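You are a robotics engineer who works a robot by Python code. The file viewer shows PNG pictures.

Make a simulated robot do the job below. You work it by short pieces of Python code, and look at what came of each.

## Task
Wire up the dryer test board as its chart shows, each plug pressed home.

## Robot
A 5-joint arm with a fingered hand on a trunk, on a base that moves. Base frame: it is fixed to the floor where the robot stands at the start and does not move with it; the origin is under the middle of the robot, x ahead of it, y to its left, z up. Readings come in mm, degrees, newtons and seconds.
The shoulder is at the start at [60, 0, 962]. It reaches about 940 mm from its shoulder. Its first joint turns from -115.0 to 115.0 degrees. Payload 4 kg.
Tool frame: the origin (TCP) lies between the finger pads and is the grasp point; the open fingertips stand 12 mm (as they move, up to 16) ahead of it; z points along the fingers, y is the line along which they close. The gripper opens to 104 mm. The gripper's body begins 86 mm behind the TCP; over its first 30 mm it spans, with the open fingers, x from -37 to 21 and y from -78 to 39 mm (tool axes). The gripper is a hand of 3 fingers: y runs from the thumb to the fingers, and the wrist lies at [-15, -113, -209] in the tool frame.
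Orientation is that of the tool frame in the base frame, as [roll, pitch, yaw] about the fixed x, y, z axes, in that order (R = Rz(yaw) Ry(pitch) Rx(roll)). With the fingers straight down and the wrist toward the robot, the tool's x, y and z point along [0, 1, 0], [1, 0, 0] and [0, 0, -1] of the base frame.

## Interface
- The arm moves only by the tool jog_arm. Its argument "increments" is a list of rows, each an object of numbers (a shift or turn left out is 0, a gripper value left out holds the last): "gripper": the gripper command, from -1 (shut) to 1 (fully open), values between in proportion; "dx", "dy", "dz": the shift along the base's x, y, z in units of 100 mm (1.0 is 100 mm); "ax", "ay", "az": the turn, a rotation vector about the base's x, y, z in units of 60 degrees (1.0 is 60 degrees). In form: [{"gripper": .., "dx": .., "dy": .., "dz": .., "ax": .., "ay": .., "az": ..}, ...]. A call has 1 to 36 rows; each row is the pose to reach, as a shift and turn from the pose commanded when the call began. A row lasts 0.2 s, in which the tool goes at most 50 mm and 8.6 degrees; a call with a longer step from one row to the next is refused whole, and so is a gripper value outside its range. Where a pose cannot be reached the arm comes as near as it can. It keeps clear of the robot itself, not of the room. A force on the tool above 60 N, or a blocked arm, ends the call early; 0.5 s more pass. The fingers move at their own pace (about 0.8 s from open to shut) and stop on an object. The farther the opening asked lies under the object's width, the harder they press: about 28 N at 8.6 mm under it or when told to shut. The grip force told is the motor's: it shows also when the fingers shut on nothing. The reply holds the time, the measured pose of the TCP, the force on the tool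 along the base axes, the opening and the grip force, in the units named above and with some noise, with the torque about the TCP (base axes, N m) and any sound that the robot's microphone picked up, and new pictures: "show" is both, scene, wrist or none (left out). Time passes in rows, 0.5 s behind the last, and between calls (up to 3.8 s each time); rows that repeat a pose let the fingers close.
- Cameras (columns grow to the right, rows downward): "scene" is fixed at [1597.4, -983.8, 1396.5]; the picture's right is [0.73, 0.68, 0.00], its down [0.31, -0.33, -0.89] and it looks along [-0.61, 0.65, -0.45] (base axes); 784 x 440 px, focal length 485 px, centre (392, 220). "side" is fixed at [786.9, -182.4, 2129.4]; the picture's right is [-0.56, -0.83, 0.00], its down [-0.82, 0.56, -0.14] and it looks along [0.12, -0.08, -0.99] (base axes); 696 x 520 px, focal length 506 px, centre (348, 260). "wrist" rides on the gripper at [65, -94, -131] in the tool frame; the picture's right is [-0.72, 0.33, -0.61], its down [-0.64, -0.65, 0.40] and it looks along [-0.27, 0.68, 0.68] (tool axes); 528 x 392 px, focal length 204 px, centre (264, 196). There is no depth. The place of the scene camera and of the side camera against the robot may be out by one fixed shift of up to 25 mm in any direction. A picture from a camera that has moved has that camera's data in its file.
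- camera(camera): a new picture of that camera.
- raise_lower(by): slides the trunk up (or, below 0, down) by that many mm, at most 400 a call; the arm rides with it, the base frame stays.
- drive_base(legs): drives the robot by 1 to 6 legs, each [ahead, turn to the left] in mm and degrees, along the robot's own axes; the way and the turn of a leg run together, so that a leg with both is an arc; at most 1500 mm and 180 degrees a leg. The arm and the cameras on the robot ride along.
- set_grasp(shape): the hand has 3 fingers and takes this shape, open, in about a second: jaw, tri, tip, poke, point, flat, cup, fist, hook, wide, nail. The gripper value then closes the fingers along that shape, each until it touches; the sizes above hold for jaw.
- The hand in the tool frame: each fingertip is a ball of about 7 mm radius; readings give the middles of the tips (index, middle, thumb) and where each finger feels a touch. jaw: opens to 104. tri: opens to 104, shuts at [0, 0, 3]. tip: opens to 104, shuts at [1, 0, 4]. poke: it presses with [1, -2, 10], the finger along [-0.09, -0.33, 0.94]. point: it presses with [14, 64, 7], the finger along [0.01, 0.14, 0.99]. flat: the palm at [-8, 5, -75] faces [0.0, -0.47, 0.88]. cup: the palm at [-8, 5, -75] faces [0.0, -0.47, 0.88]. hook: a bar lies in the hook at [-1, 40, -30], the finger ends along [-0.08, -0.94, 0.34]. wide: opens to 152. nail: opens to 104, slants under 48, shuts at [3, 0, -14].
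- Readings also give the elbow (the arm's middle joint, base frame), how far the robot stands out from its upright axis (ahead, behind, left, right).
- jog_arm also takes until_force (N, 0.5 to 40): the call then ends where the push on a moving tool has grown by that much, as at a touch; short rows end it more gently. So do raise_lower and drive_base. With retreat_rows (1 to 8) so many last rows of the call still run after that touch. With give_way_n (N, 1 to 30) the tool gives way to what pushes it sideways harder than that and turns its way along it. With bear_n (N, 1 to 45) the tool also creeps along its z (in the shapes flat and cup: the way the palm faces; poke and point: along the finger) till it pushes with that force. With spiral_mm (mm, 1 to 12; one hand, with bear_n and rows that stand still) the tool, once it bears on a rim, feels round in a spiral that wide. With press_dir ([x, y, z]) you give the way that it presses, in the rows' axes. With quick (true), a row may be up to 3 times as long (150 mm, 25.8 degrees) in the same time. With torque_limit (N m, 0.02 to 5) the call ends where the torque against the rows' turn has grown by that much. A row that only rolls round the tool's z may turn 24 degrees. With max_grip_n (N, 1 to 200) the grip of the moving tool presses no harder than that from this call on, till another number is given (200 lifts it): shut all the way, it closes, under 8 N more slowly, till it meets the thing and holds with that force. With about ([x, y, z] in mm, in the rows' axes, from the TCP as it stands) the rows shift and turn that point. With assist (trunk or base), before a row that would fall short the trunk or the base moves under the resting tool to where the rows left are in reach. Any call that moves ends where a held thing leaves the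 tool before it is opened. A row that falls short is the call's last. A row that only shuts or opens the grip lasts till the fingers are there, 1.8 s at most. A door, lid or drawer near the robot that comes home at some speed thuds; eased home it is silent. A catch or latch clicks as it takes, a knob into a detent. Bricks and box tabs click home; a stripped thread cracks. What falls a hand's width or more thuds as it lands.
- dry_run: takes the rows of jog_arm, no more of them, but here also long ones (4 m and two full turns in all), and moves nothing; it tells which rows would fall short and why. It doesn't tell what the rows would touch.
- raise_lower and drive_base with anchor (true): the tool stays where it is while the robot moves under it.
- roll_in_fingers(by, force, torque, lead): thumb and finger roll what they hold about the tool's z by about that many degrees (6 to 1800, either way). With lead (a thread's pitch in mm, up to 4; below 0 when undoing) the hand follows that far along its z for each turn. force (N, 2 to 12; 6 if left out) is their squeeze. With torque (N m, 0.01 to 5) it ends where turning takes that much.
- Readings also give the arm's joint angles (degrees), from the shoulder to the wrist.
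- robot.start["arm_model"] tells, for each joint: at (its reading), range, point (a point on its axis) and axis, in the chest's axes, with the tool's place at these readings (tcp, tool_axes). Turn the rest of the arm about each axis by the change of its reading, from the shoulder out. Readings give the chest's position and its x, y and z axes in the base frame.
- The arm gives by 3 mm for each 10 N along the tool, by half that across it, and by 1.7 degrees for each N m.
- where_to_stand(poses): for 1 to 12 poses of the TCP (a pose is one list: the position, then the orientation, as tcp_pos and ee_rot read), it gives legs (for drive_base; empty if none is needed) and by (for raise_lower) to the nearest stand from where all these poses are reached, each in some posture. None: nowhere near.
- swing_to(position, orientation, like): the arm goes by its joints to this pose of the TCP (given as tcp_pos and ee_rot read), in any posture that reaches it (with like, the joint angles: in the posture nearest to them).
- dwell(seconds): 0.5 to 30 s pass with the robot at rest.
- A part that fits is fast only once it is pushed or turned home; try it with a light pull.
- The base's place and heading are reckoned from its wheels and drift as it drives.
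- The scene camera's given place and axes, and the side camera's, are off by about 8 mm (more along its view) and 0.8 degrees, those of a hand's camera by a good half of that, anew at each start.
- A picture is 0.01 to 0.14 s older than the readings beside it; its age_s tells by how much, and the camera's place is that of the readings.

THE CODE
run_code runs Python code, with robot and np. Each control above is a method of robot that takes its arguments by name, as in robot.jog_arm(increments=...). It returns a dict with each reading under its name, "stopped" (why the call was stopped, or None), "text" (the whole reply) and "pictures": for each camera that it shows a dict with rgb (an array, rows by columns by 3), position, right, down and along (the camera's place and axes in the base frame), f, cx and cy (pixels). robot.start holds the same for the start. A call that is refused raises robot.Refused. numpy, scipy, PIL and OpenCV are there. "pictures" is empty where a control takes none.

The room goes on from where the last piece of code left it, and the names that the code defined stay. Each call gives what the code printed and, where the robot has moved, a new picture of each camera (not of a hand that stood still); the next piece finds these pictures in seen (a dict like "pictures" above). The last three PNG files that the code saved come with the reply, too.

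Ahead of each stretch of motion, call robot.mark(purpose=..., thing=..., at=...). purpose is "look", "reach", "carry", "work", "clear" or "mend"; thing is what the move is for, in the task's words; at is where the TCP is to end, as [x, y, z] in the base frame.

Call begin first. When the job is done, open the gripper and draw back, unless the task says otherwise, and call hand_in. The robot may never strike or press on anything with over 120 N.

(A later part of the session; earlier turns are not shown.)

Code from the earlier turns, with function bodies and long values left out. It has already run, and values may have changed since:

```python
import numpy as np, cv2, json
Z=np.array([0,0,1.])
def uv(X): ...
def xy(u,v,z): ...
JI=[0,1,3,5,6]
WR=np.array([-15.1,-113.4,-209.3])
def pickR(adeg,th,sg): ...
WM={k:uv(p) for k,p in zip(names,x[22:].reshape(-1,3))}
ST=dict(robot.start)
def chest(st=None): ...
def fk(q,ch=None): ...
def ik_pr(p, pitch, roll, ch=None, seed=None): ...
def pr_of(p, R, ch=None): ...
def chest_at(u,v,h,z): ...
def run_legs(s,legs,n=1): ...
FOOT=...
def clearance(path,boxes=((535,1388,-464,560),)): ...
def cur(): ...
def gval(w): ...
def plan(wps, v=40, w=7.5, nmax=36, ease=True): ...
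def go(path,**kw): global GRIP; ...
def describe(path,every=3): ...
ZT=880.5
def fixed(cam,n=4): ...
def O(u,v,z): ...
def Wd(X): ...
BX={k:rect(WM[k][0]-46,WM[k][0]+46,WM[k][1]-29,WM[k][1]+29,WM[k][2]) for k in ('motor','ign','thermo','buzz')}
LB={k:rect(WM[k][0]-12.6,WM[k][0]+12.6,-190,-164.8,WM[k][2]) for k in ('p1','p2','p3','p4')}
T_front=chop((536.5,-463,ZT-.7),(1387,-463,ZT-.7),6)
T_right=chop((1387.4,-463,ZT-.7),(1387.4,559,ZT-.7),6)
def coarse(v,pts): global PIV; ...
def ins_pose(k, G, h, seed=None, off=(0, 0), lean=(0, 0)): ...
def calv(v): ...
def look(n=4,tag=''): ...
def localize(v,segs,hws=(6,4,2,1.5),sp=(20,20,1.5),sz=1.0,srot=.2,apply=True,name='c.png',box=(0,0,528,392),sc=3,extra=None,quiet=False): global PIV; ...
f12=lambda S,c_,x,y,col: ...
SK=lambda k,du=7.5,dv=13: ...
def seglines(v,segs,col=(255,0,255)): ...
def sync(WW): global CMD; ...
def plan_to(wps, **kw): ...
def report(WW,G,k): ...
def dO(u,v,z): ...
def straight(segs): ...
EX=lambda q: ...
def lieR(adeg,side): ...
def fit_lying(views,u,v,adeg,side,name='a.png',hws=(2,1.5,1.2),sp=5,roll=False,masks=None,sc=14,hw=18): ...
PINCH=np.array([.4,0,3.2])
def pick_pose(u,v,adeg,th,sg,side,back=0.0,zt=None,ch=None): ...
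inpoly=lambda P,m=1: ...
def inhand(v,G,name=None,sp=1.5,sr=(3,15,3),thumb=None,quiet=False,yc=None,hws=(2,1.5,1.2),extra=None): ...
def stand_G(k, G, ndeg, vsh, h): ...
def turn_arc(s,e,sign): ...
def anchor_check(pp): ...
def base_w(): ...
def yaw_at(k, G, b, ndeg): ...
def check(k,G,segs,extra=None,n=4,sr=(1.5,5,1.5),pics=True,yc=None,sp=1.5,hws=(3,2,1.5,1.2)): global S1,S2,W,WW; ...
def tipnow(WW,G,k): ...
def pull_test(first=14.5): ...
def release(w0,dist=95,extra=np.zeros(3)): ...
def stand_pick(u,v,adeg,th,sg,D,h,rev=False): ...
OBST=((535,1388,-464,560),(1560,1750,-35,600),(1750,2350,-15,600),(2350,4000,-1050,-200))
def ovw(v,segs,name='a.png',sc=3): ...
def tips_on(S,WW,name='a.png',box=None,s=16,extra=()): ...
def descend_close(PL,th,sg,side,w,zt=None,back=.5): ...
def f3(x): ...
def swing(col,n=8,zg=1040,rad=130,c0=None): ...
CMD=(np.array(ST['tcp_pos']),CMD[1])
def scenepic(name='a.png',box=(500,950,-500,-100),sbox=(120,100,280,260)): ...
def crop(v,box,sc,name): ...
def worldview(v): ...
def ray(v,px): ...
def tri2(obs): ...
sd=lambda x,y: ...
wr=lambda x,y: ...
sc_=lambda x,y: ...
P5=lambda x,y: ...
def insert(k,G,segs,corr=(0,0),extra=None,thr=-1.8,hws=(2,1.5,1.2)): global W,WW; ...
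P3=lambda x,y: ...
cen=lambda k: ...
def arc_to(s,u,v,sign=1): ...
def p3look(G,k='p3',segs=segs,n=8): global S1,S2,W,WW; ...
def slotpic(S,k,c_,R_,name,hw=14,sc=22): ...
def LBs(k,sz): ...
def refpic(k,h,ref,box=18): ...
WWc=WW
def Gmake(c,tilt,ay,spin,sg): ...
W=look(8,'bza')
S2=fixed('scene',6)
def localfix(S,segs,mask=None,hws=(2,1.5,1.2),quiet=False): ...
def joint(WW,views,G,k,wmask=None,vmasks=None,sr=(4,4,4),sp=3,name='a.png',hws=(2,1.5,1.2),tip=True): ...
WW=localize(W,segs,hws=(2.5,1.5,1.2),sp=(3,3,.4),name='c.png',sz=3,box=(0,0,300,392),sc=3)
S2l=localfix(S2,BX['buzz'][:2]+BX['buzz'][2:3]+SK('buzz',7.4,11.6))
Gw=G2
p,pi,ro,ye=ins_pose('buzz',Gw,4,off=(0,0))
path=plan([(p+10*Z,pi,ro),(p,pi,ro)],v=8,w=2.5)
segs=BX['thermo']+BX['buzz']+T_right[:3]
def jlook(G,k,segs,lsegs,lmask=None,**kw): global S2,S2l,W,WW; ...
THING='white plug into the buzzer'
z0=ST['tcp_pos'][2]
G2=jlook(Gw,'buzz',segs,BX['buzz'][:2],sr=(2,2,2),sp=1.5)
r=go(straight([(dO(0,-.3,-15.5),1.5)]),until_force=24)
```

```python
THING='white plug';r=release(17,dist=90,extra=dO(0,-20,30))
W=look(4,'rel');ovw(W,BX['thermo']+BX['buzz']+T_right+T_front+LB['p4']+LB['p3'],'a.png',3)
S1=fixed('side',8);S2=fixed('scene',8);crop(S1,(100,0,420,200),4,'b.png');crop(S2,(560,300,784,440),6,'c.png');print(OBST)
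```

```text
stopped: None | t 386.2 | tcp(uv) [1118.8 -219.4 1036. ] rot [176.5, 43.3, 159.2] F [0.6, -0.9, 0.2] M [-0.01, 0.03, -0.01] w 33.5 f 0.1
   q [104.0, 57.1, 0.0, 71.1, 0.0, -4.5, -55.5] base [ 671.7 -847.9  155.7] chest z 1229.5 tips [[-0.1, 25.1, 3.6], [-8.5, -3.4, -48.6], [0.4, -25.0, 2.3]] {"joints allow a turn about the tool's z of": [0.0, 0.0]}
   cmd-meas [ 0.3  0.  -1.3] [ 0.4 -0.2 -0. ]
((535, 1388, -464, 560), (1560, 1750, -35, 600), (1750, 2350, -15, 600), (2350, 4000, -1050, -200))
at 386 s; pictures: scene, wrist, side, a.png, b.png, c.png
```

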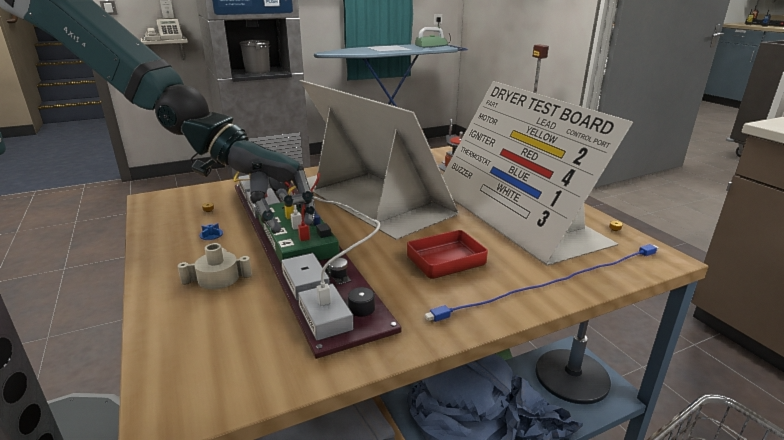

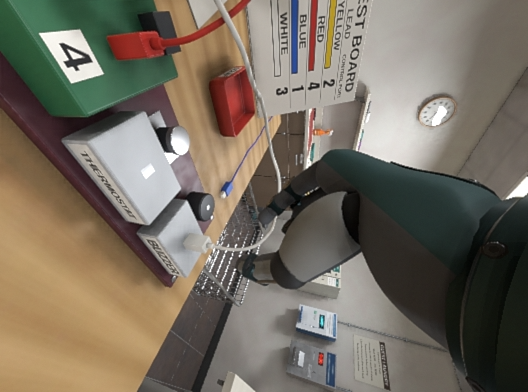

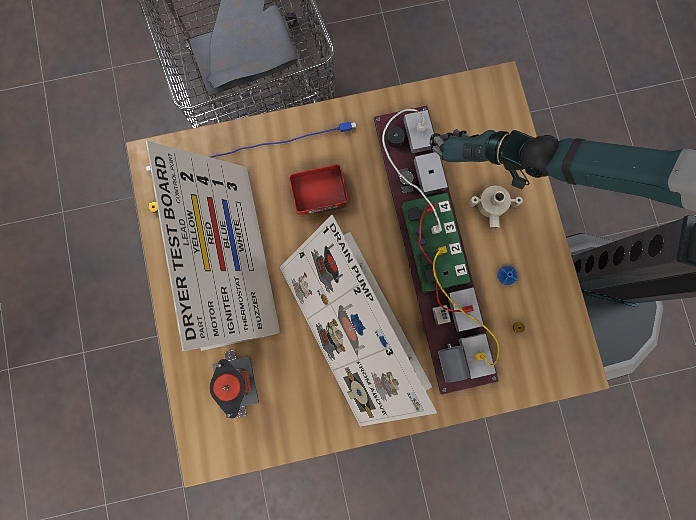

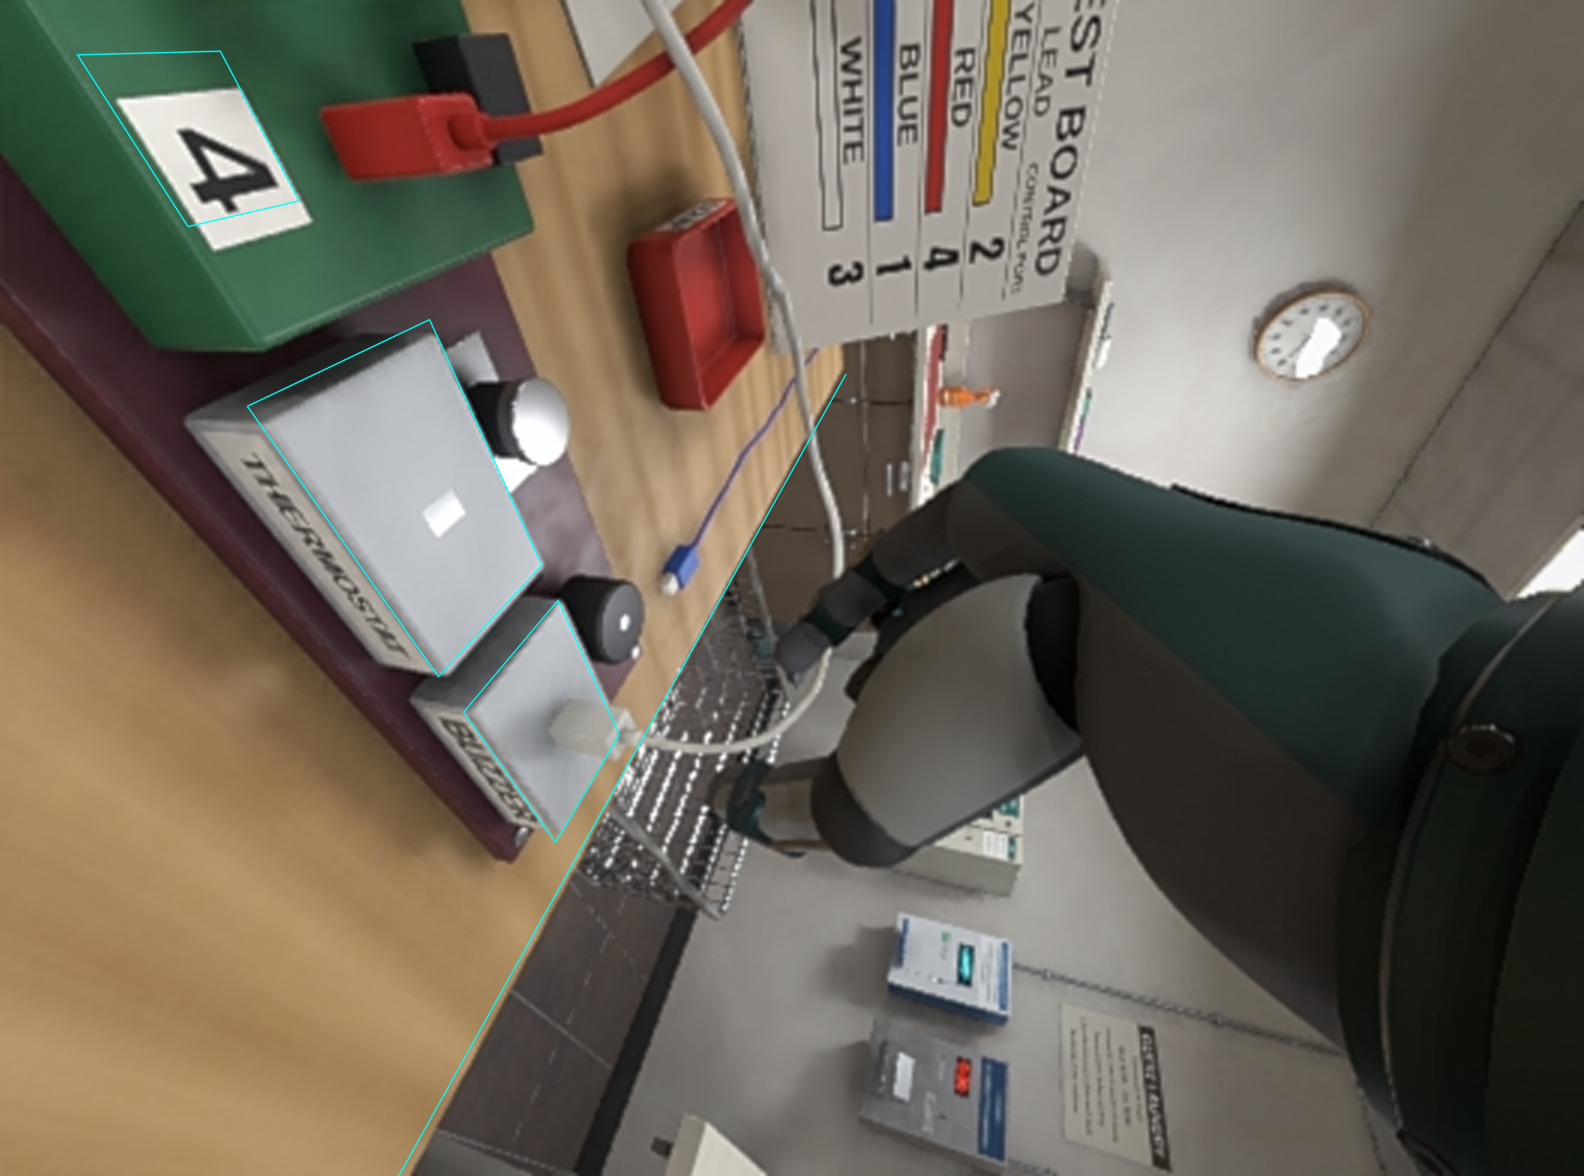

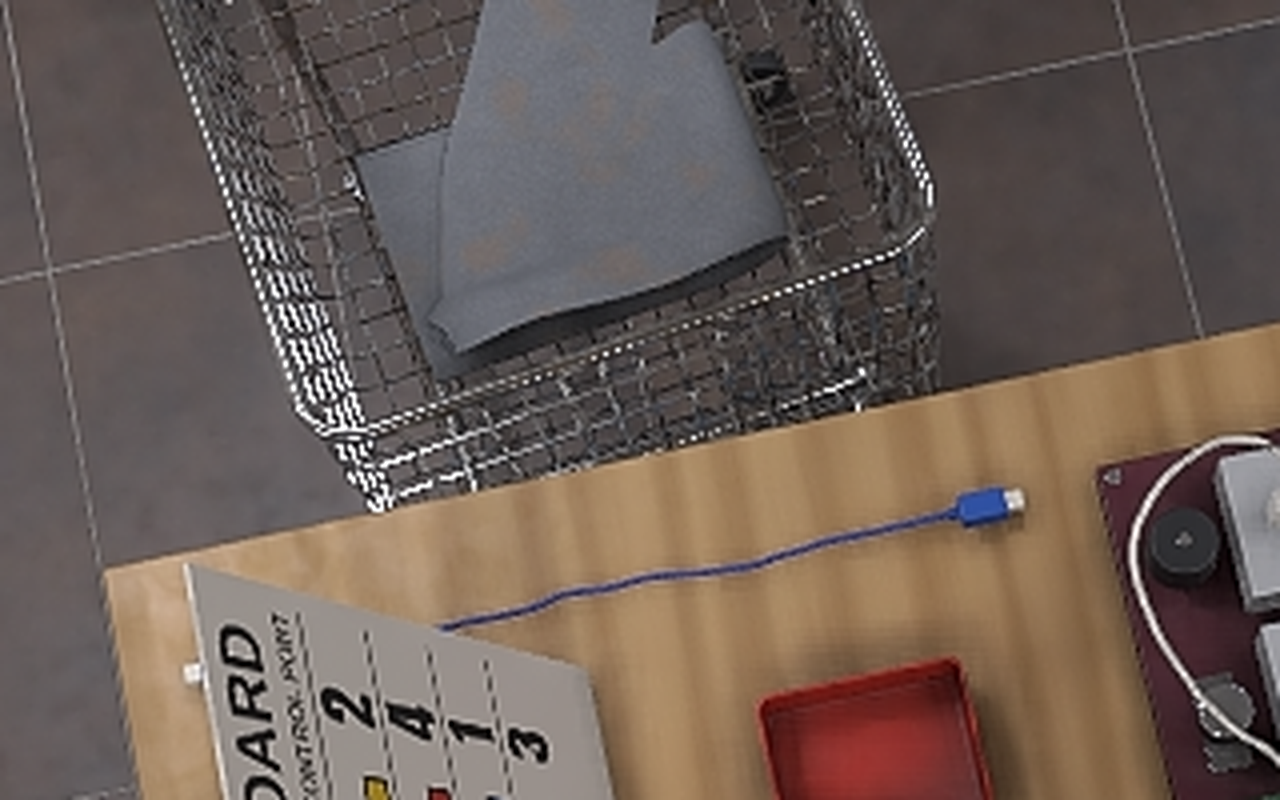

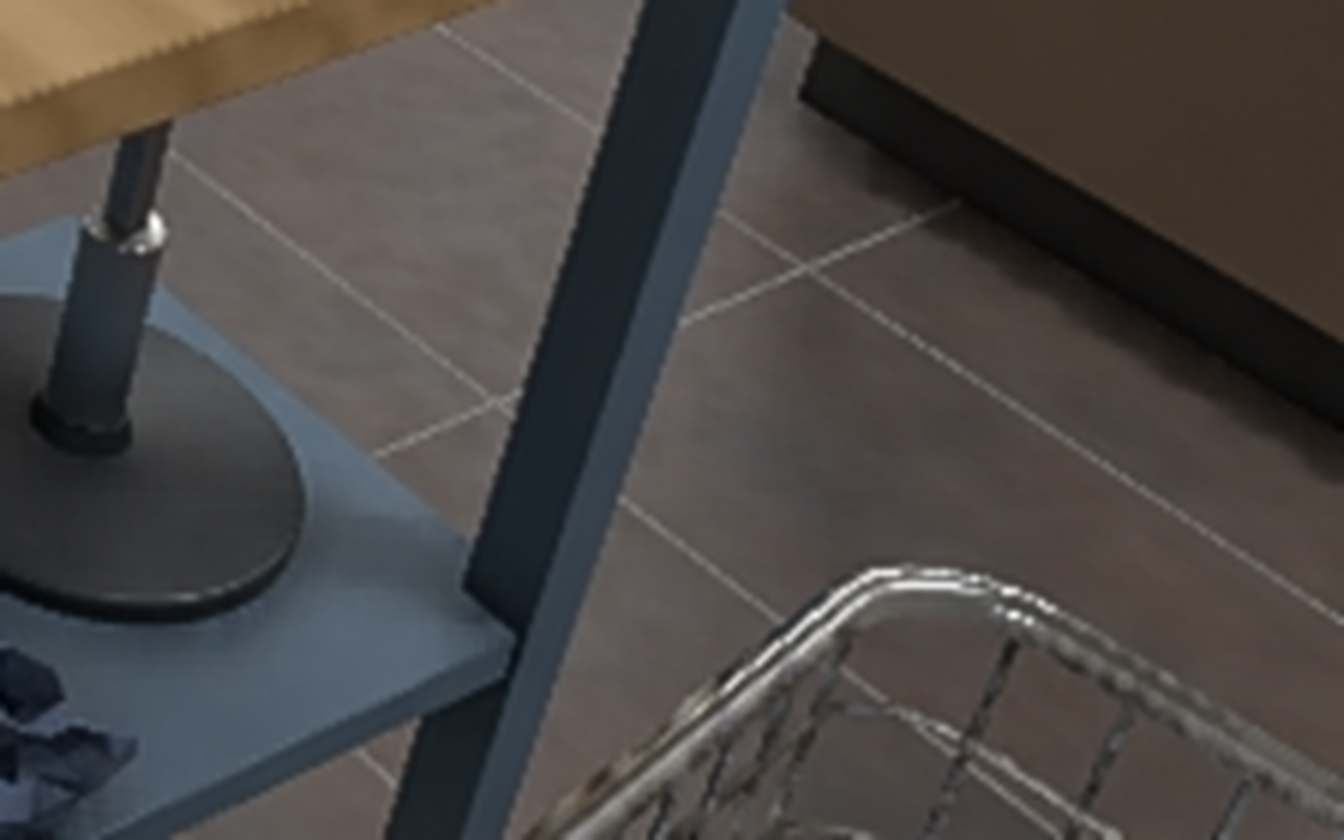

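```python
coarse(W,[(WM['thermo'],P3(444,513)),(cen('p4'),P3(215,170)),(BX['buzz'][1][0],P3(557,838)),(BX['thermo'][2][0],P3(543,568))])
WW=localize(W,BX['thermo']+BX['buzz']+T_right[:3]+LBs('p4',24.5),hws=(2.5,1.5,1.2),sp=(3,3,1.5),name=None,sz=3);print(base_w())
s1=lambda x,y:np.array([100+x/4-.5,y/4-.5]);s2=lambda x,y:np.array([560+x/6-.5,300+y/6-.5])
X,e=tri2([(S1,s1(312,422)),(S2,s2(905,572)),(WWc,np.array(P3(668,930)))]);print('rim corner',uv(X),e);zr=X[2]
def onplane(v,px,z): o,d=ray(v,px);return o+d*(z-o[2])/d[2]
for nm,px in [('near-left',(922,238)),('near side',(931,195)),('near side far',(862,0)),('left side',(640,335)),('far side',(165,0))]: print(nm,uv(onplane(S1,s1(*px),zr)))
print('caster',uv(onplane(S1,s1(768,78),50)))
for z in (150,250,350): print('basket outline low',z,uv(onplane(S1,s1(938,385),z)))
print('shelf corner',[uv(onplane(S2,s2(515,640),z)) for z in (150,200,250,300)])
print(FOOT.round())
```

```text
coarse [4.  1.6 1. ] 8.367440373378216
localize [0.16, 2.36, 0.26, 3.17, 0.28, 0.58, -0.0] sd [0.06, 0.13, 0.2, 0.09] rms 0.28 335
[ 691.7 -789.4  152.4]
rim corner [1529.4  444.5  723.8] [5.094019437803203, 6.0133351542734115, 1.2329989393677718]
near-left [1585.8   -8.3  723.8]
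near side [1617.5  -22.   723.8]
near side far [1781.3   -5.1  723.8]
left side [1556.6  208.2  723.8]
far side [1894.2  502.4  723.8]
caster [2187.5   57.2   50. ]
basket outline low 150 [1748.7  -40.9  150. ]
basket outline low 250 [1700.5  -33.   250. ]
basket outline low 350 [1652.2  -25.   350. ]
shelf corner [array([1181.3,  880.9,  150. ]), array([1208.4,  831.2,  200. ]), array([1235.6,  781.6,  250. ]), array([1262.7,  731.9,  300. ])]
[[ 290.    0.]
 [ 289.   25.]
 [ 286.   50.]
 [ 280.   75.]
 [ 273.   99.]
 [ 263.  123.]
 [ 251.  145.]
 [ 238.  166.]
 [ 222.  186.]
 [ 205.  205.]
 [ 186.  222.]
 [ 166.  238.]
 [ 145.  251.]
 [ 123.  263.]
 [  99.  273.]
 [  75.  280.]
 [  50.  286.]
 [  25.  289.]
 [   0.  290.]
 [ -25.  289.]
 [ -50.  286.]
 [ -75.  280.]
 [ -99.  273.]
 [-123.  263.]
 [-145.  251.]
 [-166.  238.]
 [-186.  222.]
 [-205.  205.]
 [-222.  186.]
 [-238.  166.]
 [-251.  145.]
 [-263.  123.]
 [-273.   99.]
 [-280.   75.]
 [-286.   50.]
 [-289.   25.]
 [-290.    0.]
 [-289.  -25.]
 [-286.  -50.]
 [-280.  -75.]
 [-273.  -99.]
 [-263. -123.]
 [-251. -145.]
 [-238. -166.]
 [-222. -186.]
 [-205. -205.]
 [-186. -222.]
 [-166. -238.]
 [-145. -251.]
 [-123. -263.]
 [ -99. -273.]
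 [ -75. -280.]
 [ -50. -286.]
 [ -25. -289.]
 [  -0. -290.]
 [  25. -289.]
 [  50. -286.]
 [  75. -280.]
 [  99. -273.]
 [ 123. -263.]
 [ 145. -251.]
 [ 166. -238.]
 [ 186. -222.]
 [ 205. -205.]
 [ 222. -186.]
 [ 238. -166.]
 [ 251. -145.]
 [ 263. -123.]
 [ 273.  -99.]
 [ 280.  -75.]
 [ 286.  -50.]
 [ 289.  -25.]
 [-100. -326.]
 [-100.  326.]
 [ -75. -326.]
 [ -75.  326.]
 [ -50. -326.]
 [ -50.  326.]
 [ -25. -326.]
 [ -25.  326.]
 [   0. -326.]
 [   0.  326.]
 [  25. -326.]
 [  25.  326.]
 [  50. -326.]
 [  50.  326.]
 [  75. -326.]
 [  75.  326.]
 [ 100. -326.]
 [ 100.  326.]]
at 386 s; pictures: none, as the robot has not moved
```

```python
PB=np.array([1303.6,5.7,269.1]);TH_=42
OB2=((1338,1388,-464,-414),(535,585,-464,-414),(1560,1750,-35,600),(1750,2350,-15,600),(2350,4000,-1050,-200))
s=base_w();lg=arc_to(s,1845,-560,-1);pp=run_legs(s,lg,20);print(s,lg,pp[-1],clearance(pp,OBST),clearance(pp,OB2))
m=pp[-1];e=np.array([1700,-356,134.]);l2=turn_arc(m,e,1);p2_=run_legs(m,l2,10);print(l2,p2_[-1],clearance(p2_,OBST),[round(clearance(p2_,(b,))) for b in OB2])
R=pickR(PB[2],TH_,1);pk=xy(PB[0],PB[1],ZT+8.3)-R@PINCH
for d in ((0,0),(15,-15),(10,10),(-10,-10)):
    ch2=chest_at(e[0]+d[0],e[1]+d[1],e[2],chest()[0][2]);pi,ro,er=pr_of(pk,R,ch2);q2=ik_pr(pk,pi,ro,ch2);print(d,pi,ro,er,None if q2 is None else q2[JI])
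print('cam',uv(pk+R@np.array([65,-94,-131.])),'wrist',uv(pk+R@WR))
ch1=chest_at(*m,chest()[0][2]);qh=ik_pr(xy(1395,-105,1100),90,112,ch1);print(qh[JI])
for b in [s]+list(pp[3::4]):
    t,Rr=fk(qh,chest_at(*b,chest()[0][2]))[:2];print(uv(t),uv(t+Rr@np.array([65,-94,-131.])))
# tray rim from the side and scene pictures
for a_,b_ in [((341,164),(461,231)),((346,201),(487,249))]:
    X,e_=tri2([(S1,np.array(a_,float)),(S2,np.array(b_,float))]);print('tray?',uv(X),e_)
crop(S1,(280,155,360,225),10,'a.png');crop(S2,(395,215,500,290),10,'b.png')
```

```text
[ 691.7 -789.4  152.4] [[-1271.260831119667, 77.75660261274322]] [1845.  -560.   230.1] 14.23533035841291 42.76643279781065
[[0, -113.31648749851632], [251.22309055778516, 17.190764604205555]] [1700. -356.  134.] 22.044168404647053 [29, 812, 31, 43, 169]
(0, 0) 143.57687724103457 122.65951582802893 [-0.6  0.6 -1.4] [ -1.5  82.2  44.5 106.9 122.7]
(15, -15) 143.57657508260945 122.64960102735435 [-0.6  0.6 -1.4] [ -1.5  90.   28.3 115.3 122.6]
(10, 10) 143.59054822393864 123.62553286417571 [-0.1  0.1 -0.2] [ -3.2  82.4  44.1 107.2 123.6]
(-10, -10) 143.53911119527754 121.68889277509318 [-1.2  1.2 -2.6] [  0.3  82.1  44.7 106.7 121.7]
cam [1211.8  145.   945.3] wrist [1192.3  138.1 1057.1]
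[103.   47.8  63.5  68.7 112. ]
[1040.  -252.3 1099.9] [1099.5 -225.8 1261.1]
[1121.7 -264.7 1099.9] [1171.9 -223.2 1261.1]
[1203.7 -254.7 1099.9] [1240.9 -201.3 1261.1]
[1280.  -223.1 1099.9] [1301.5 -161.6 1261.1]
[1345.  -172.2 1099.9] [1349.3 -107.2 1261.1]
[1394.1 -105.7 1099.9] [1380.8  -41.9 1261.1]
tray? [1199.6   70.6  974.5] [13.118300413336652, 17.319094666750633]
tray? [1155.8  109.8  906.8] [30.621163882563295, 39.25451311100046]
at 386 s; pictures: a.png, b.png
```

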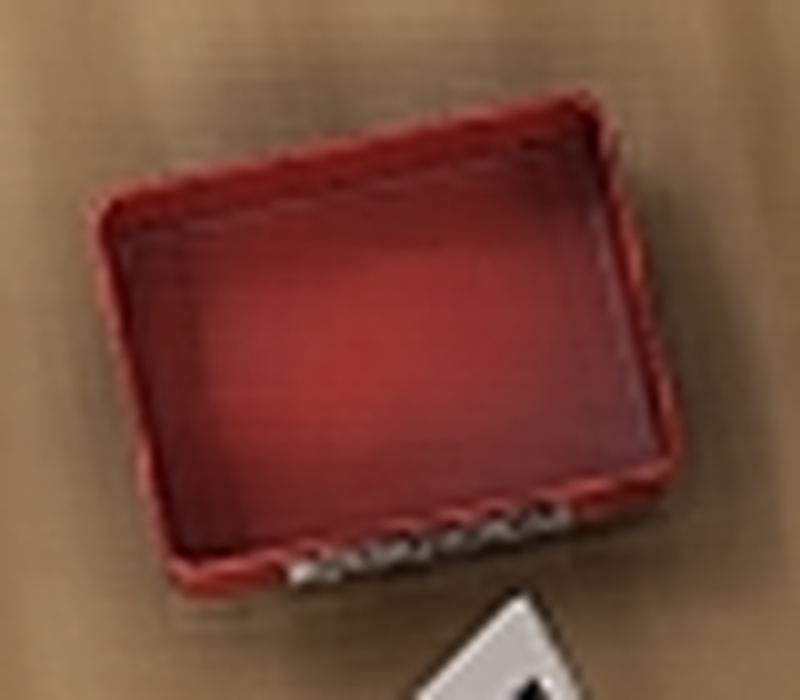

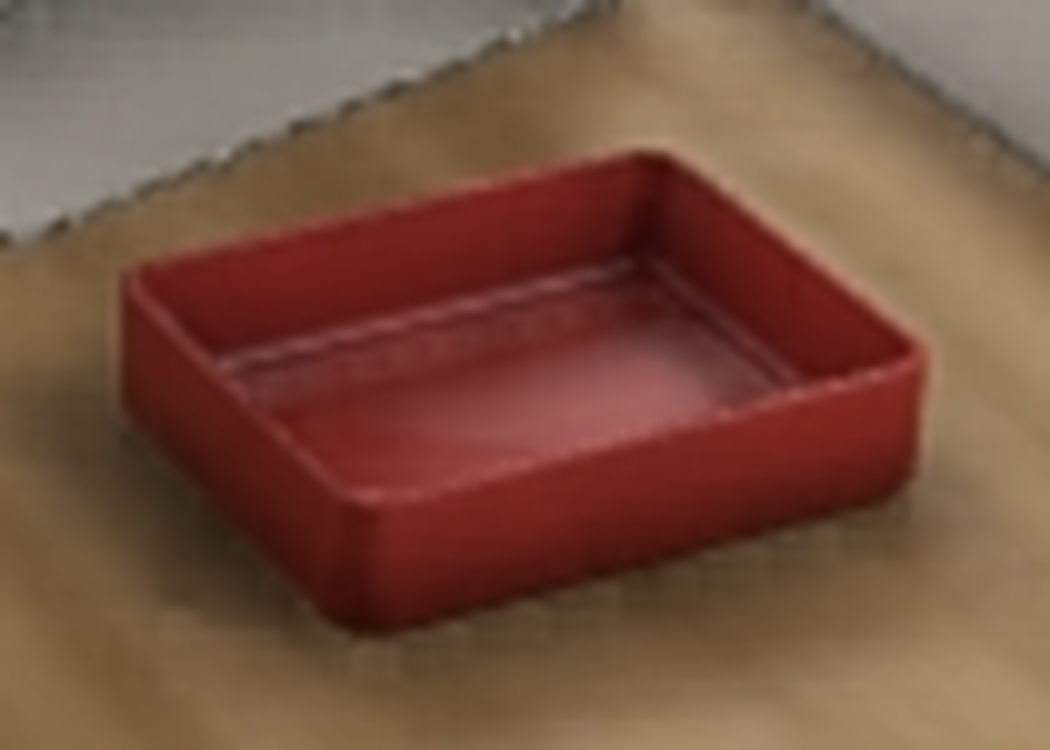

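```python
import inspect
print(lg, np.round(qh,1) if not isinstance(qh,tuple) else qh, e, TH_)
print(base_w(), cur())
```

```text
[[-1271.260831119667, 77.75660261274322]] [103.   47.8   0.   63.5   0.   68.7 112. ] [1700. -356.  134.] 42
[ 691.7 -789.4  152.4] (array([ 963. , -610.9, 1034.7]), np.float64(33.18925496767665), np.float64(-55.300547952995366))
at 386 s; pictures: none, as the robot has not moved
```

```python
import dis
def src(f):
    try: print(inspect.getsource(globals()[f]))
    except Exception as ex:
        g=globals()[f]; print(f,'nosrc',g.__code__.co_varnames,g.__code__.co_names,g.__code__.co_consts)
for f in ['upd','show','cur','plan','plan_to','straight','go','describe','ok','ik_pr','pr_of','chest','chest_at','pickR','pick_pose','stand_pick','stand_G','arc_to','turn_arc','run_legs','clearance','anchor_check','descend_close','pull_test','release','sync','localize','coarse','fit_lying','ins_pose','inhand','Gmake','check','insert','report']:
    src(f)
```

```text
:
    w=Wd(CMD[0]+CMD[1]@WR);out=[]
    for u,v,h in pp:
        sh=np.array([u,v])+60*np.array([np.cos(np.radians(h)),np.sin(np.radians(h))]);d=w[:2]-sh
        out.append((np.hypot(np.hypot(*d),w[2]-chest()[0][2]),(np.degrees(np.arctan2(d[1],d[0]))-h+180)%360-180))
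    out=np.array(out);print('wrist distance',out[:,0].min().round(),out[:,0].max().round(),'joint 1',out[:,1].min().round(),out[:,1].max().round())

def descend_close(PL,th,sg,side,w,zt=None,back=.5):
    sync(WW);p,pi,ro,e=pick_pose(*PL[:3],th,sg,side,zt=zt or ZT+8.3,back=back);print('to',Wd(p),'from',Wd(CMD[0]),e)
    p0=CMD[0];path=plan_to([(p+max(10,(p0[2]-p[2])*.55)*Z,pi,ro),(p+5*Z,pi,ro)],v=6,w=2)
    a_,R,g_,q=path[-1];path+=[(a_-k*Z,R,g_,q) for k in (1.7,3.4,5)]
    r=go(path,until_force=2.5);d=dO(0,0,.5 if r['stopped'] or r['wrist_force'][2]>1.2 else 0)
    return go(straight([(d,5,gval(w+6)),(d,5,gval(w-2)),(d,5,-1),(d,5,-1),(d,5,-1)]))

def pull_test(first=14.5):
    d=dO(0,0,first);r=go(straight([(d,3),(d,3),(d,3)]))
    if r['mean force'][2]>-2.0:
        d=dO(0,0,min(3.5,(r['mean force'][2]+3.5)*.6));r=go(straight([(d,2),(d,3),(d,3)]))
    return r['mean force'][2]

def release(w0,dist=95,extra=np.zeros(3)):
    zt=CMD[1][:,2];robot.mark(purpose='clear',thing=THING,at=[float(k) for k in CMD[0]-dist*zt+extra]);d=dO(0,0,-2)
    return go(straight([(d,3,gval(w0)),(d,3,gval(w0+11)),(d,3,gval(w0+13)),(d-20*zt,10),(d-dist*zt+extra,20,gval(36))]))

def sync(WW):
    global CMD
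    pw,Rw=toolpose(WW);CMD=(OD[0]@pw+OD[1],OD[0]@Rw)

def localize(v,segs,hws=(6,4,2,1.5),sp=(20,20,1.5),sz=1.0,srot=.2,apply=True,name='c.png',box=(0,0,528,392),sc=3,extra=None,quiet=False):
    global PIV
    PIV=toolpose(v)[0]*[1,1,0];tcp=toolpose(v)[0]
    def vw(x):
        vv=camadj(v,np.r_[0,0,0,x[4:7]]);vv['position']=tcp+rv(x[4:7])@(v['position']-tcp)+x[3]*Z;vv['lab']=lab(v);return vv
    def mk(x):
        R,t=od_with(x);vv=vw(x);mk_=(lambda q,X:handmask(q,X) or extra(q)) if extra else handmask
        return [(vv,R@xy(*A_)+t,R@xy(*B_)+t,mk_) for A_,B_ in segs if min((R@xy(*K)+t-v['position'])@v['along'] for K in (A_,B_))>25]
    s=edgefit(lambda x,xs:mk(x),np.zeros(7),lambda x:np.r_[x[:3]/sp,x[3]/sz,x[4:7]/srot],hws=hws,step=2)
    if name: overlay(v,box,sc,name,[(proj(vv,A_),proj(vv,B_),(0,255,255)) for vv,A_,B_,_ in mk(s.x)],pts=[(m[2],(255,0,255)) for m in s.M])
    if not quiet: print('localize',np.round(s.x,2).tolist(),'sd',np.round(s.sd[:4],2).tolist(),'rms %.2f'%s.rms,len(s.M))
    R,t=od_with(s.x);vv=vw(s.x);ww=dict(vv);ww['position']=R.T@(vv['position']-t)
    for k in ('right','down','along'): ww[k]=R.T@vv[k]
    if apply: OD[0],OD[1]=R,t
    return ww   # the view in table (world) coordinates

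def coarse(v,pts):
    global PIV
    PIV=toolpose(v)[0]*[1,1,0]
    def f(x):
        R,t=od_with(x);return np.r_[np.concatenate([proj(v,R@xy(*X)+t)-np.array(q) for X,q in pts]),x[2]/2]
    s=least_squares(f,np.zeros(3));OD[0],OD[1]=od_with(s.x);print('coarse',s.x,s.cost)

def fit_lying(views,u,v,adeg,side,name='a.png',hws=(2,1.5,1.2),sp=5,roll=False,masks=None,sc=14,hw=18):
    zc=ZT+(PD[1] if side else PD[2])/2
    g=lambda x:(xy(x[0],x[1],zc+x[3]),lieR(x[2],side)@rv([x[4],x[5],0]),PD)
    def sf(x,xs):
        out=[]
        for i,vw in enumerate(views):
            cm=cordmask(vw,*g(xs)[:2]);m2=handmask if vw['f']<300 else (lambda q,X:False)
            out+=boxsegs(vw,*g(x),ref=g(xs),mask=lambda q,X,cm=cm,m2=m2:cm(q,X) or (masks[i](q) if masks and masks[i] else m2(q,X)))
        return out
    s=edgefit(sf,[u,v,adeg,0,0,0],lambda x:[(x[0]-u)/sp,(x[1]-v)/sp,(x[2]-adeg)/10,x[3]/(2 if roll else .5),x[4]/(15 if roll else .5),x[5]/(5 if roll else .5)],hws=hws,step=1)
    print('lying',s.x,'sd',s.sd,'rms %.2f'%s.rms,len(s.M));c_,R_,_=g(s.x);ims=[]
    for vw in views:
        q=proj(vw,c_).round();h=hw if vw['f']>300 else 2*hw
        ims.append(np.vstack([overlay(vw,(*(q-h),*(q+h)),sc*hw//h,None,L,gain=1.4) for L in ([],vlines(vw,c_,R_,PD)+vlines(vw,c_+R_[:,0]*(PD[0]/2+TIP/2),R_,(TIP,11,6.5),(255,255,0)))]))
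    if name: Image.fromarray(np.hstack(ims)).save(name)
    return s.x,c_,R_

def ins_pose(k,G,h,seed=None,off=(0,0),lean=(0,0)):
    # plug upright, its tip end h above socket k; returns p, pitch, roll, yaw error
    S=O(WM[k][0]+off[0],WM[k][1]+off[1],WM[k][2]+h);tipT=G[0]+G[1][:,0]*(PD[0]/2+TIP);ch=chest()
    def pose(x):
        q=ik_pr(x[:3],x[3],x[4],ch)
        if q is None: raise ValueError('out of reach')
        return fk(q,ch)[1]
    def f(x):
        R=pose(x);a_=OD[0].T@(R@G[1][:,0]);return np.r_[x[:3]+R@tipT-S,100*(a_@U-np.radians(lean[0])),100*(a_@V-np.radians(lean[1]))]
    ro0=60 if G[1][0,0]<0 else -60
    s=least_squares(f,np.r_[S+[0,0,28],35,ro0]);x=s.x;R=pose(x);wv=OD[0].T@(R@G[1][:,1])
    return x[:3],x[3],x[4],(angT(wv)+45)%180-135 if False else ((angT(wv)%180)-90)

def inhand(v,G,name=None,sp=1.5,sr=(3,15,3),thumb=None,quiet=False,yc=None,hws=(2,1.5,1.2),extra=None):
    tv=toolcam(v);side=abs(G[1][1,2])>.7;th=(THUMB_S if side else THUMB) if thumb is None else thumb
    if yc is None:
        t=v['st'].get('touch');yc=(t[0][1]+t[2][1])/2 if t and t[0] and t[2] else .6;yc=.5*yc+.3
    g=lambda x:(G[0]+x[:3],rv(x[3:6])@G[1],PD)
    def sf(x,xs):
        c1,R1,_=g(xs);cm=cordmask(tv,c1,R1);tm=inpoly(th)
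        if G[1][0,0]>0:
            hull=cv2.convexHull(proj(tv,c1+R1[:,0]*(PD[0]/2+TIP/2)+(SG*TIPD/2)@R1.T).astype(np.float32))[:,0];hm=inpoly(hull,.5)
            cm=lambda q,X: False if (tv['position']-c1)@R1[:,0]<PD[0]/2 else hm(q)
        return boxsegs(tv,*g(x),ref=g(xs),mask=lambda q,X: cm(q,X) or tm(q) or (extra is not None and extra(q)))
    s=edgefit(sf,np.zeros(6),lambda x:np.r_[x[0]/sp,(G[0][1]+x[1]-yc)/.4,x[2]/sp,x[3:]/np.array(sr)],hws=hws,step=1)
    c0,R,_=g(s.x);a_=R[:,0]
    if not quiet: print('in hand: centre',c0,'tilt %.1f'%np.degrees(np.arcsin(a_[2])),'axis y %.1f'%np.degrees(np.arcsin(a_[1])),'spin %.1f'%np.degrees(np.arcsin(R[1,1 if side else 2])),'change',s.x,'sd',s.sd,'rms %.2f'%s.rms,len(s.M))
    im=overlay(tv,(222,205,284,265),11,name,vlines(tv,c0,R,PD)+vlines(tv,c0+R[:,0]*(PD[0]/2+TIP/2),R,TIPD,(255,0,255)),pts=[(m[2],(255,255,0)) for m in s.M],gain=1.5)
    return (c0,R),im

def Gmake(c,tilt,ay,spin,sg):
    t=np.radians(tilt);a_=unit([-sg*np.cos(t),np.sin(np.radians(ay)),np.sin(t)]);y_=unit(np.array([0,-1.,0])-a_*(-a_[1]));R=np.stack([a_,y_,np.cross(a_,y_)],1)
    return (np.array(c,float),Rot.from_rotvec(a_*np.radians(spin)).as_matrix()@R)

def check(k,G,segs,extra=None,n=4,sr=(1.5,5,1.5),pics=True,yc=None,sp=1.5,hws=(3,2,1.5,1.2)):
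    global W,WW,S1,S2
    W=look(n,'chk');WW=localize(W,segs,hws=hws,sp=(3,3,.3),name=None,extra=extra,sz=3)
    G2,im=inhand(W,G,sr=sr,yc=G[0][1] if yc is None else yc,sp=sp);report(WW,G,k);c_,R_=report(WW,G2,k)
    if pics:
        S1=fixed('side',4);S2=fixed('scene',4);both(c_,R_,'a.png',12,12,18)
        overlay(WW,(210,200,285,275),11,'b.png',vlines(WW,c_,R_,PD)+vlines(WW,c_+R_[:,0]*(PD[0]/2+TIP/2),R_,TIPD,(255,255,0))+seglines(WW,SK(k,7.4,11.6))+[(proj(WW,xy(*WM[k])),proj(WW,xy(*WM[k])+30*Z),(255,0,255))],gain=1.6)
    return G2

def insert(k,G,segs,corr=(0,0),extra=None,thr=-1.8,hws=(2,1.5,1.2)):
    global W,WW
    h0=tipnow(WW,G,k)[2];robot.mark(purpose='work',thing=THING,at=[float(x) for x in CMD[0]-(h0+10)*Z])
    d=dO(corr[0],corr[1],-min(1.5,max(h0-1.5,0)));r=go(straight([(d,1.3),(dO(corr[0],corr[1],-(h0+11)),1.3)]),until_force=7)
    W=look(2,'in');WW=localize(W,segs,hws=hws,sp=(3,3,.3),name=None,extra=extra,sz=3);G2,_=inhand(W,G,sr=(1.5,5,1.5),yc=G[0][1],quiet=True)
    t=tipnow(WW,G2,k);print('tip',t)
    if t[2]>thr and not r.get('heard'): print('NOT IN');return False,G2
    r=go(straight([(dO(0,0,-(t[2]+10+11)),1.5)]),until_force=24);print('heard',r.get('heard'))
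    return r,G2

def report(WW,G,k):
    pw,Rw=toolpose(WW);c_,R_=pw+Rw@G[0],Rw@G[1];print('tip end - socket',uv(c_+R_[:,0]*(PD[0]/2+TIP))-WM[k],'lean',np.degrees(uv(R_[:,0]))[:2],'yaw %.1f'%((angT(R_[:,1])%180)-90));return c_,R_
at 386 s; pictures: none, as the robot has not moved
```

```python
from PIL import Image
for c in ['scene','side']:
    r=robot.camera(camera=c)
    im=Image.fromarray(r['pictures'][c]['rgb']); im=im.resize((im.width*2,im.height*2),Image.LANCZOS); im.save(c+'_now.png')
print(r['text'])
print(OB2)
```

```text
taken
((1338, 1388, -464, -414), (535, 585, -464, -414), (1560, 1750, -35, 600), (1750, 2350, -15, 600), (2350, 4000, -1050, -200))
at 386 s; pictures: scene_now.png, side_now.png
```

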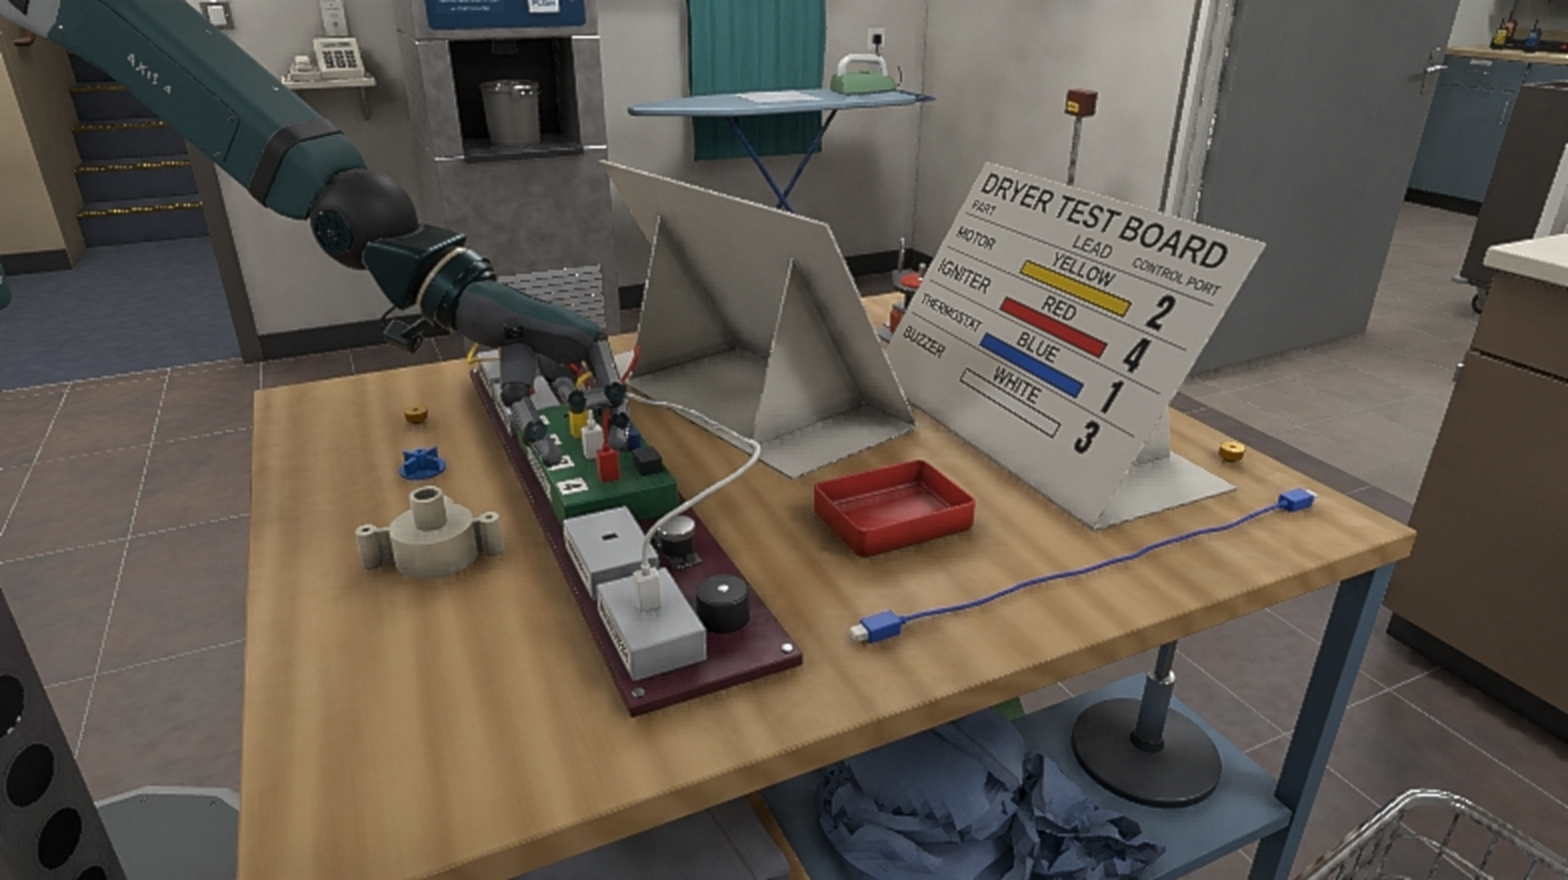

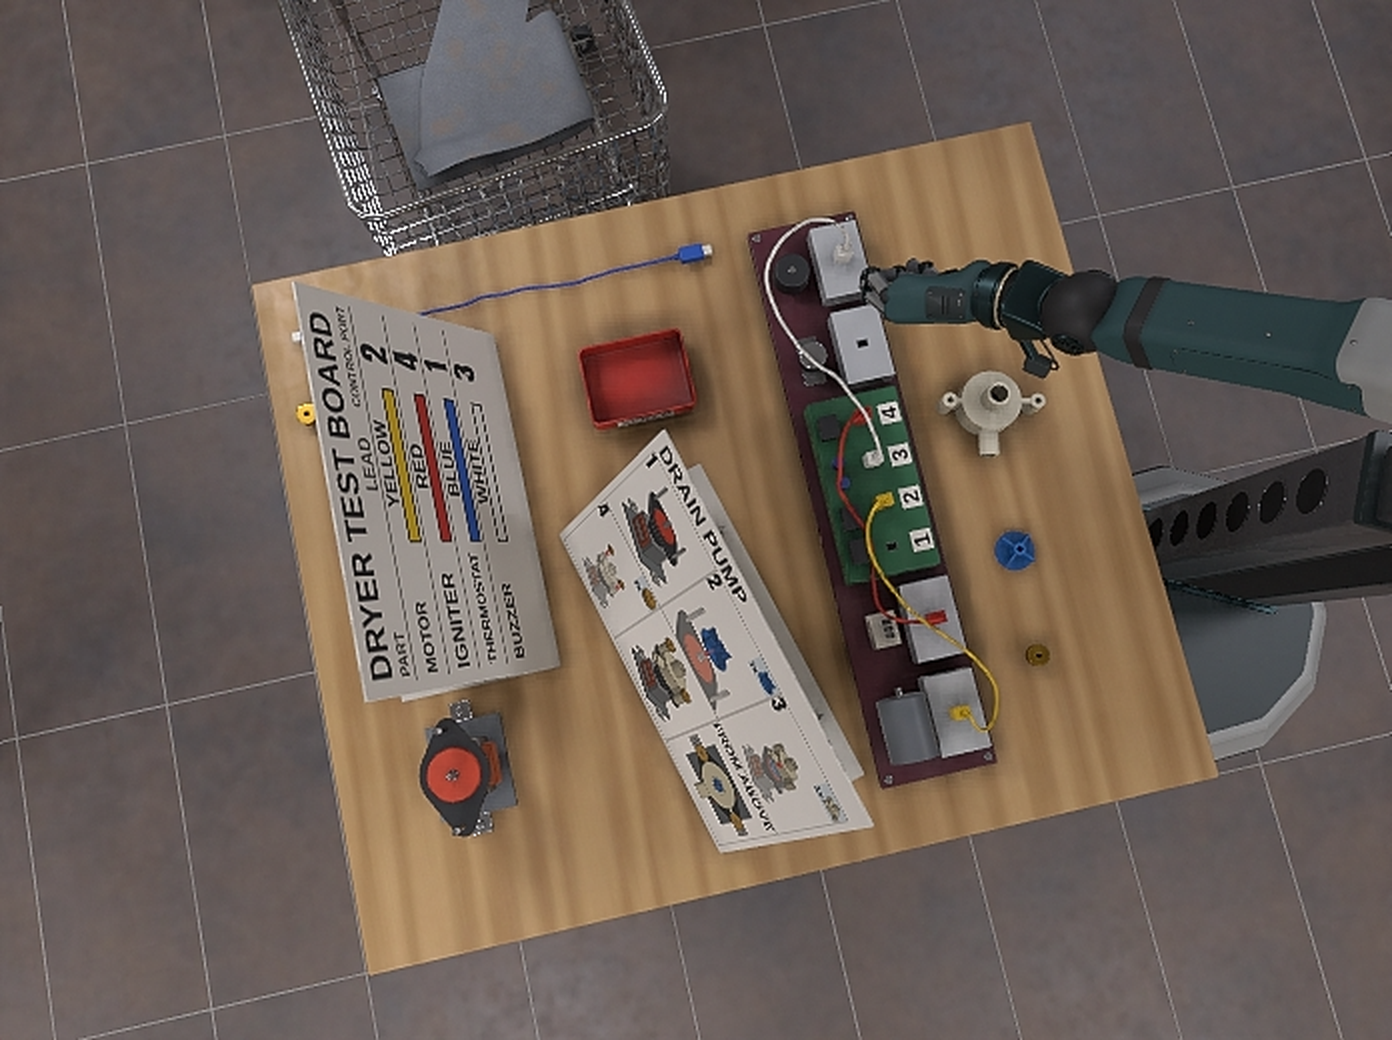

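```python
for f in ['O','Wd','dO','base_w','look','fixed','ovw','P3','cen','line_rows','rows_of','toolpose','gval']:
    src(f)
print(list(BX.keys()), len(BX['thermo']), list(LB.keys()))
pq,Rq=fk(qh,chest())[:2]
print(Wd(pq),pr_of(pq,Rq))
pth=plan([(O(1165,-215,1085),45,-20),(pq,90,112,gval(36))],v=40,w=8)
describe(pth,2)
```

```text
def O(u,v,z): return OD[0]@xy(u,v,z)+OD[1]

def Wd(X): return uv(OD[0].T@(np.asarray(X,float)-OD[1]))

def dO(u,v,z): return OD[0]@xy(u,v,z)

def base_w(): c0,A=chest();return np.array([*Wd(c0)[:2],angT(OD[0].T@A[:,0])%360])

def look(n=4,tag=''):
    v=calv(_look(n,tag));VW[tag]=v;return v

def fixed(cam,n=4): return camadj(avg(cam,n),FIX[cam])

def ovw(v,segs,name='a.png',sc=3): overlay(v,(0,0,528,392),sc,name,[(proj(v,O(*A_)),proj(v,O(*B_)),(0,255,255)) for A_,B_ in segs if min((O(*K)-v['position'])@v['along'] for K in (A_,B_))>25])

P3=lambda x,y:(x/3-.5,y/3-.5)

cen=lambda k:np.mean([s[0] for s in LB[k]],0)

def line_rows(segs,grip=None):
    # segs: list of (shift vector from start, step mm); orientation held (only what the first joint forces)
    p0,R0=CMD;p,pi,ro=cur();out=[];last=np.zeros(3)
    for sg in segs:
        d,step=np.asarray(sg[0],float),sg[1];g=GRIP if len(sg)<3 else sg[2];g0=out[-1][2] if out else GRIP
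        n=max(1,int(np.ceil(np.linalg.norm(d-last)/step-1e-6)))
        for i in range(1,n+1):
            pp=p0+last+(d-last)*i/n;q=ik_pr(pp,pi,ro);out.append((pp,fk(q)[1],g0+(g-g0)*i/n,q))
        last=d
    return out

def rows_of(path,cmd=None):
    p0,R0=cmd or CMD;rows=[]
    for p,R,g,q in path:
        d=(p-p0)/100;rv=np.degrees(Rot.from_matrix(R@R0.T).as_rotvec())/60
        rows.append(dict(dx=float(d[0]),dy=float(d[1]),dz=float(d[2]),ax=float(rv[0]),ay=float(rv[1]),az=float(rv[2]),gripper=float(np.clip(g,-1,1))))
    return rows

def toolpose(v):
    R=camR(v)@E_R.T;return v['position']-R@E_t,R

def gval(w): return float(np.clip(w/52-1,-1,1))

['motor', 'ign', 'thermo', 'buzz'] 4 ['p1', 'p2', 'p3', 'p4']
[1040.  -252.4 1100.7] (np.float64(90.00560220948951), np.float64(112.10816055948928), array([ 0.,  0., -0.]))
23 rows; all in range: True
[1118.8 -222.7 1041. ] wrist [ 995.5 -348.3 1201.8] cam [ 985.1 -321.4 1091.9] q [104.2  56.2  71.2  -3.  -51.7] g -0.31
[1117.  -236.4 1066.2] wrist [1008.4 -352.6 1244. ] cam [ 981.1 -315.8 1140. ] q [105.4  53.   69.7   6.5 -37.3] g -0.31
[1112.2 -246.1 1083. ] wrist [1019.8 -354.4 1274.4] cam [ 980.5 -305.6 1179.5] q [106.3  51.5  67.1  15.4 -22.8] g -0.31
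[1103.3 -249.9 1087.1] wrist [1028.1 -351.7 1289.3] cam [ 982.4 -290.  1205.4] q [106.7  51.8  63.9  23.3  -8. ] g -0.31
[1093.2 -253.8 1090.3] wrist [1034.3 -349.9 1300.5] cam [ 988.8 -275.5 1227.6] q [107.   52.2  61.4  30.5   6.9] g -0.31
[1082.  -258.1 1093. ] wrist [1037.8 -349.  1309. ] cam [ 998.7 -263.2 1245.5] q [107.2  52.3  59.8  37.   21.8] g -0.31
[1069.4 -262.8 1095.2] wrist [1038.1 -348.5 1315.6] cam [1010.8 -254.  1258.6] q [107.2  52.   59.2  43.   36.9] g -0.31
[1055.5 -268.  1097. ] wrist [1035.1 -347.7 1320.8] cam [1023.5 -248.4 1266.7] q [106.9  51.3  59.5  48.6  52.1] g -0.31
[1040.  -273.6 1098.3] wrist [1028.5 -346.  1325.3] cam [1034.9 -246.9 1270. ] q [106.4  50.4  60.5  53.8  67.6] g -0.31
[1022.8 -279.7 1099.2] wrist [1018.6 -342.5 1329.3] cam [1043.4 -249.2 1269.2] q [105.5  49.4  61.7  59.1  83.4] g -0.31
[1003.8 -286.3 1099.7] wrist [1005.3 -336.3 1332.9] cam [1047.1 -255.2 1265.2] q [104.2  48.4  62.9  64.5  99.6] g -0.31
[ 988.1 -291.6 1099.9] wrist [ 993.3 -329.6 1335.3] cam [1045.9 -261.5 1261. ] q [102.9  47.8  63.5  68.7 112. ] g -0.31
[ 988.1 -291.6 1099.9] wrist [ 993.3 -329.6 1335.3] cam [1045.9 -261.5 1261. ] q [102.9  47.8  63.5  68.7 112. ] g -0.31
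at 386 s; pictures: none, as the robot has not moved
```

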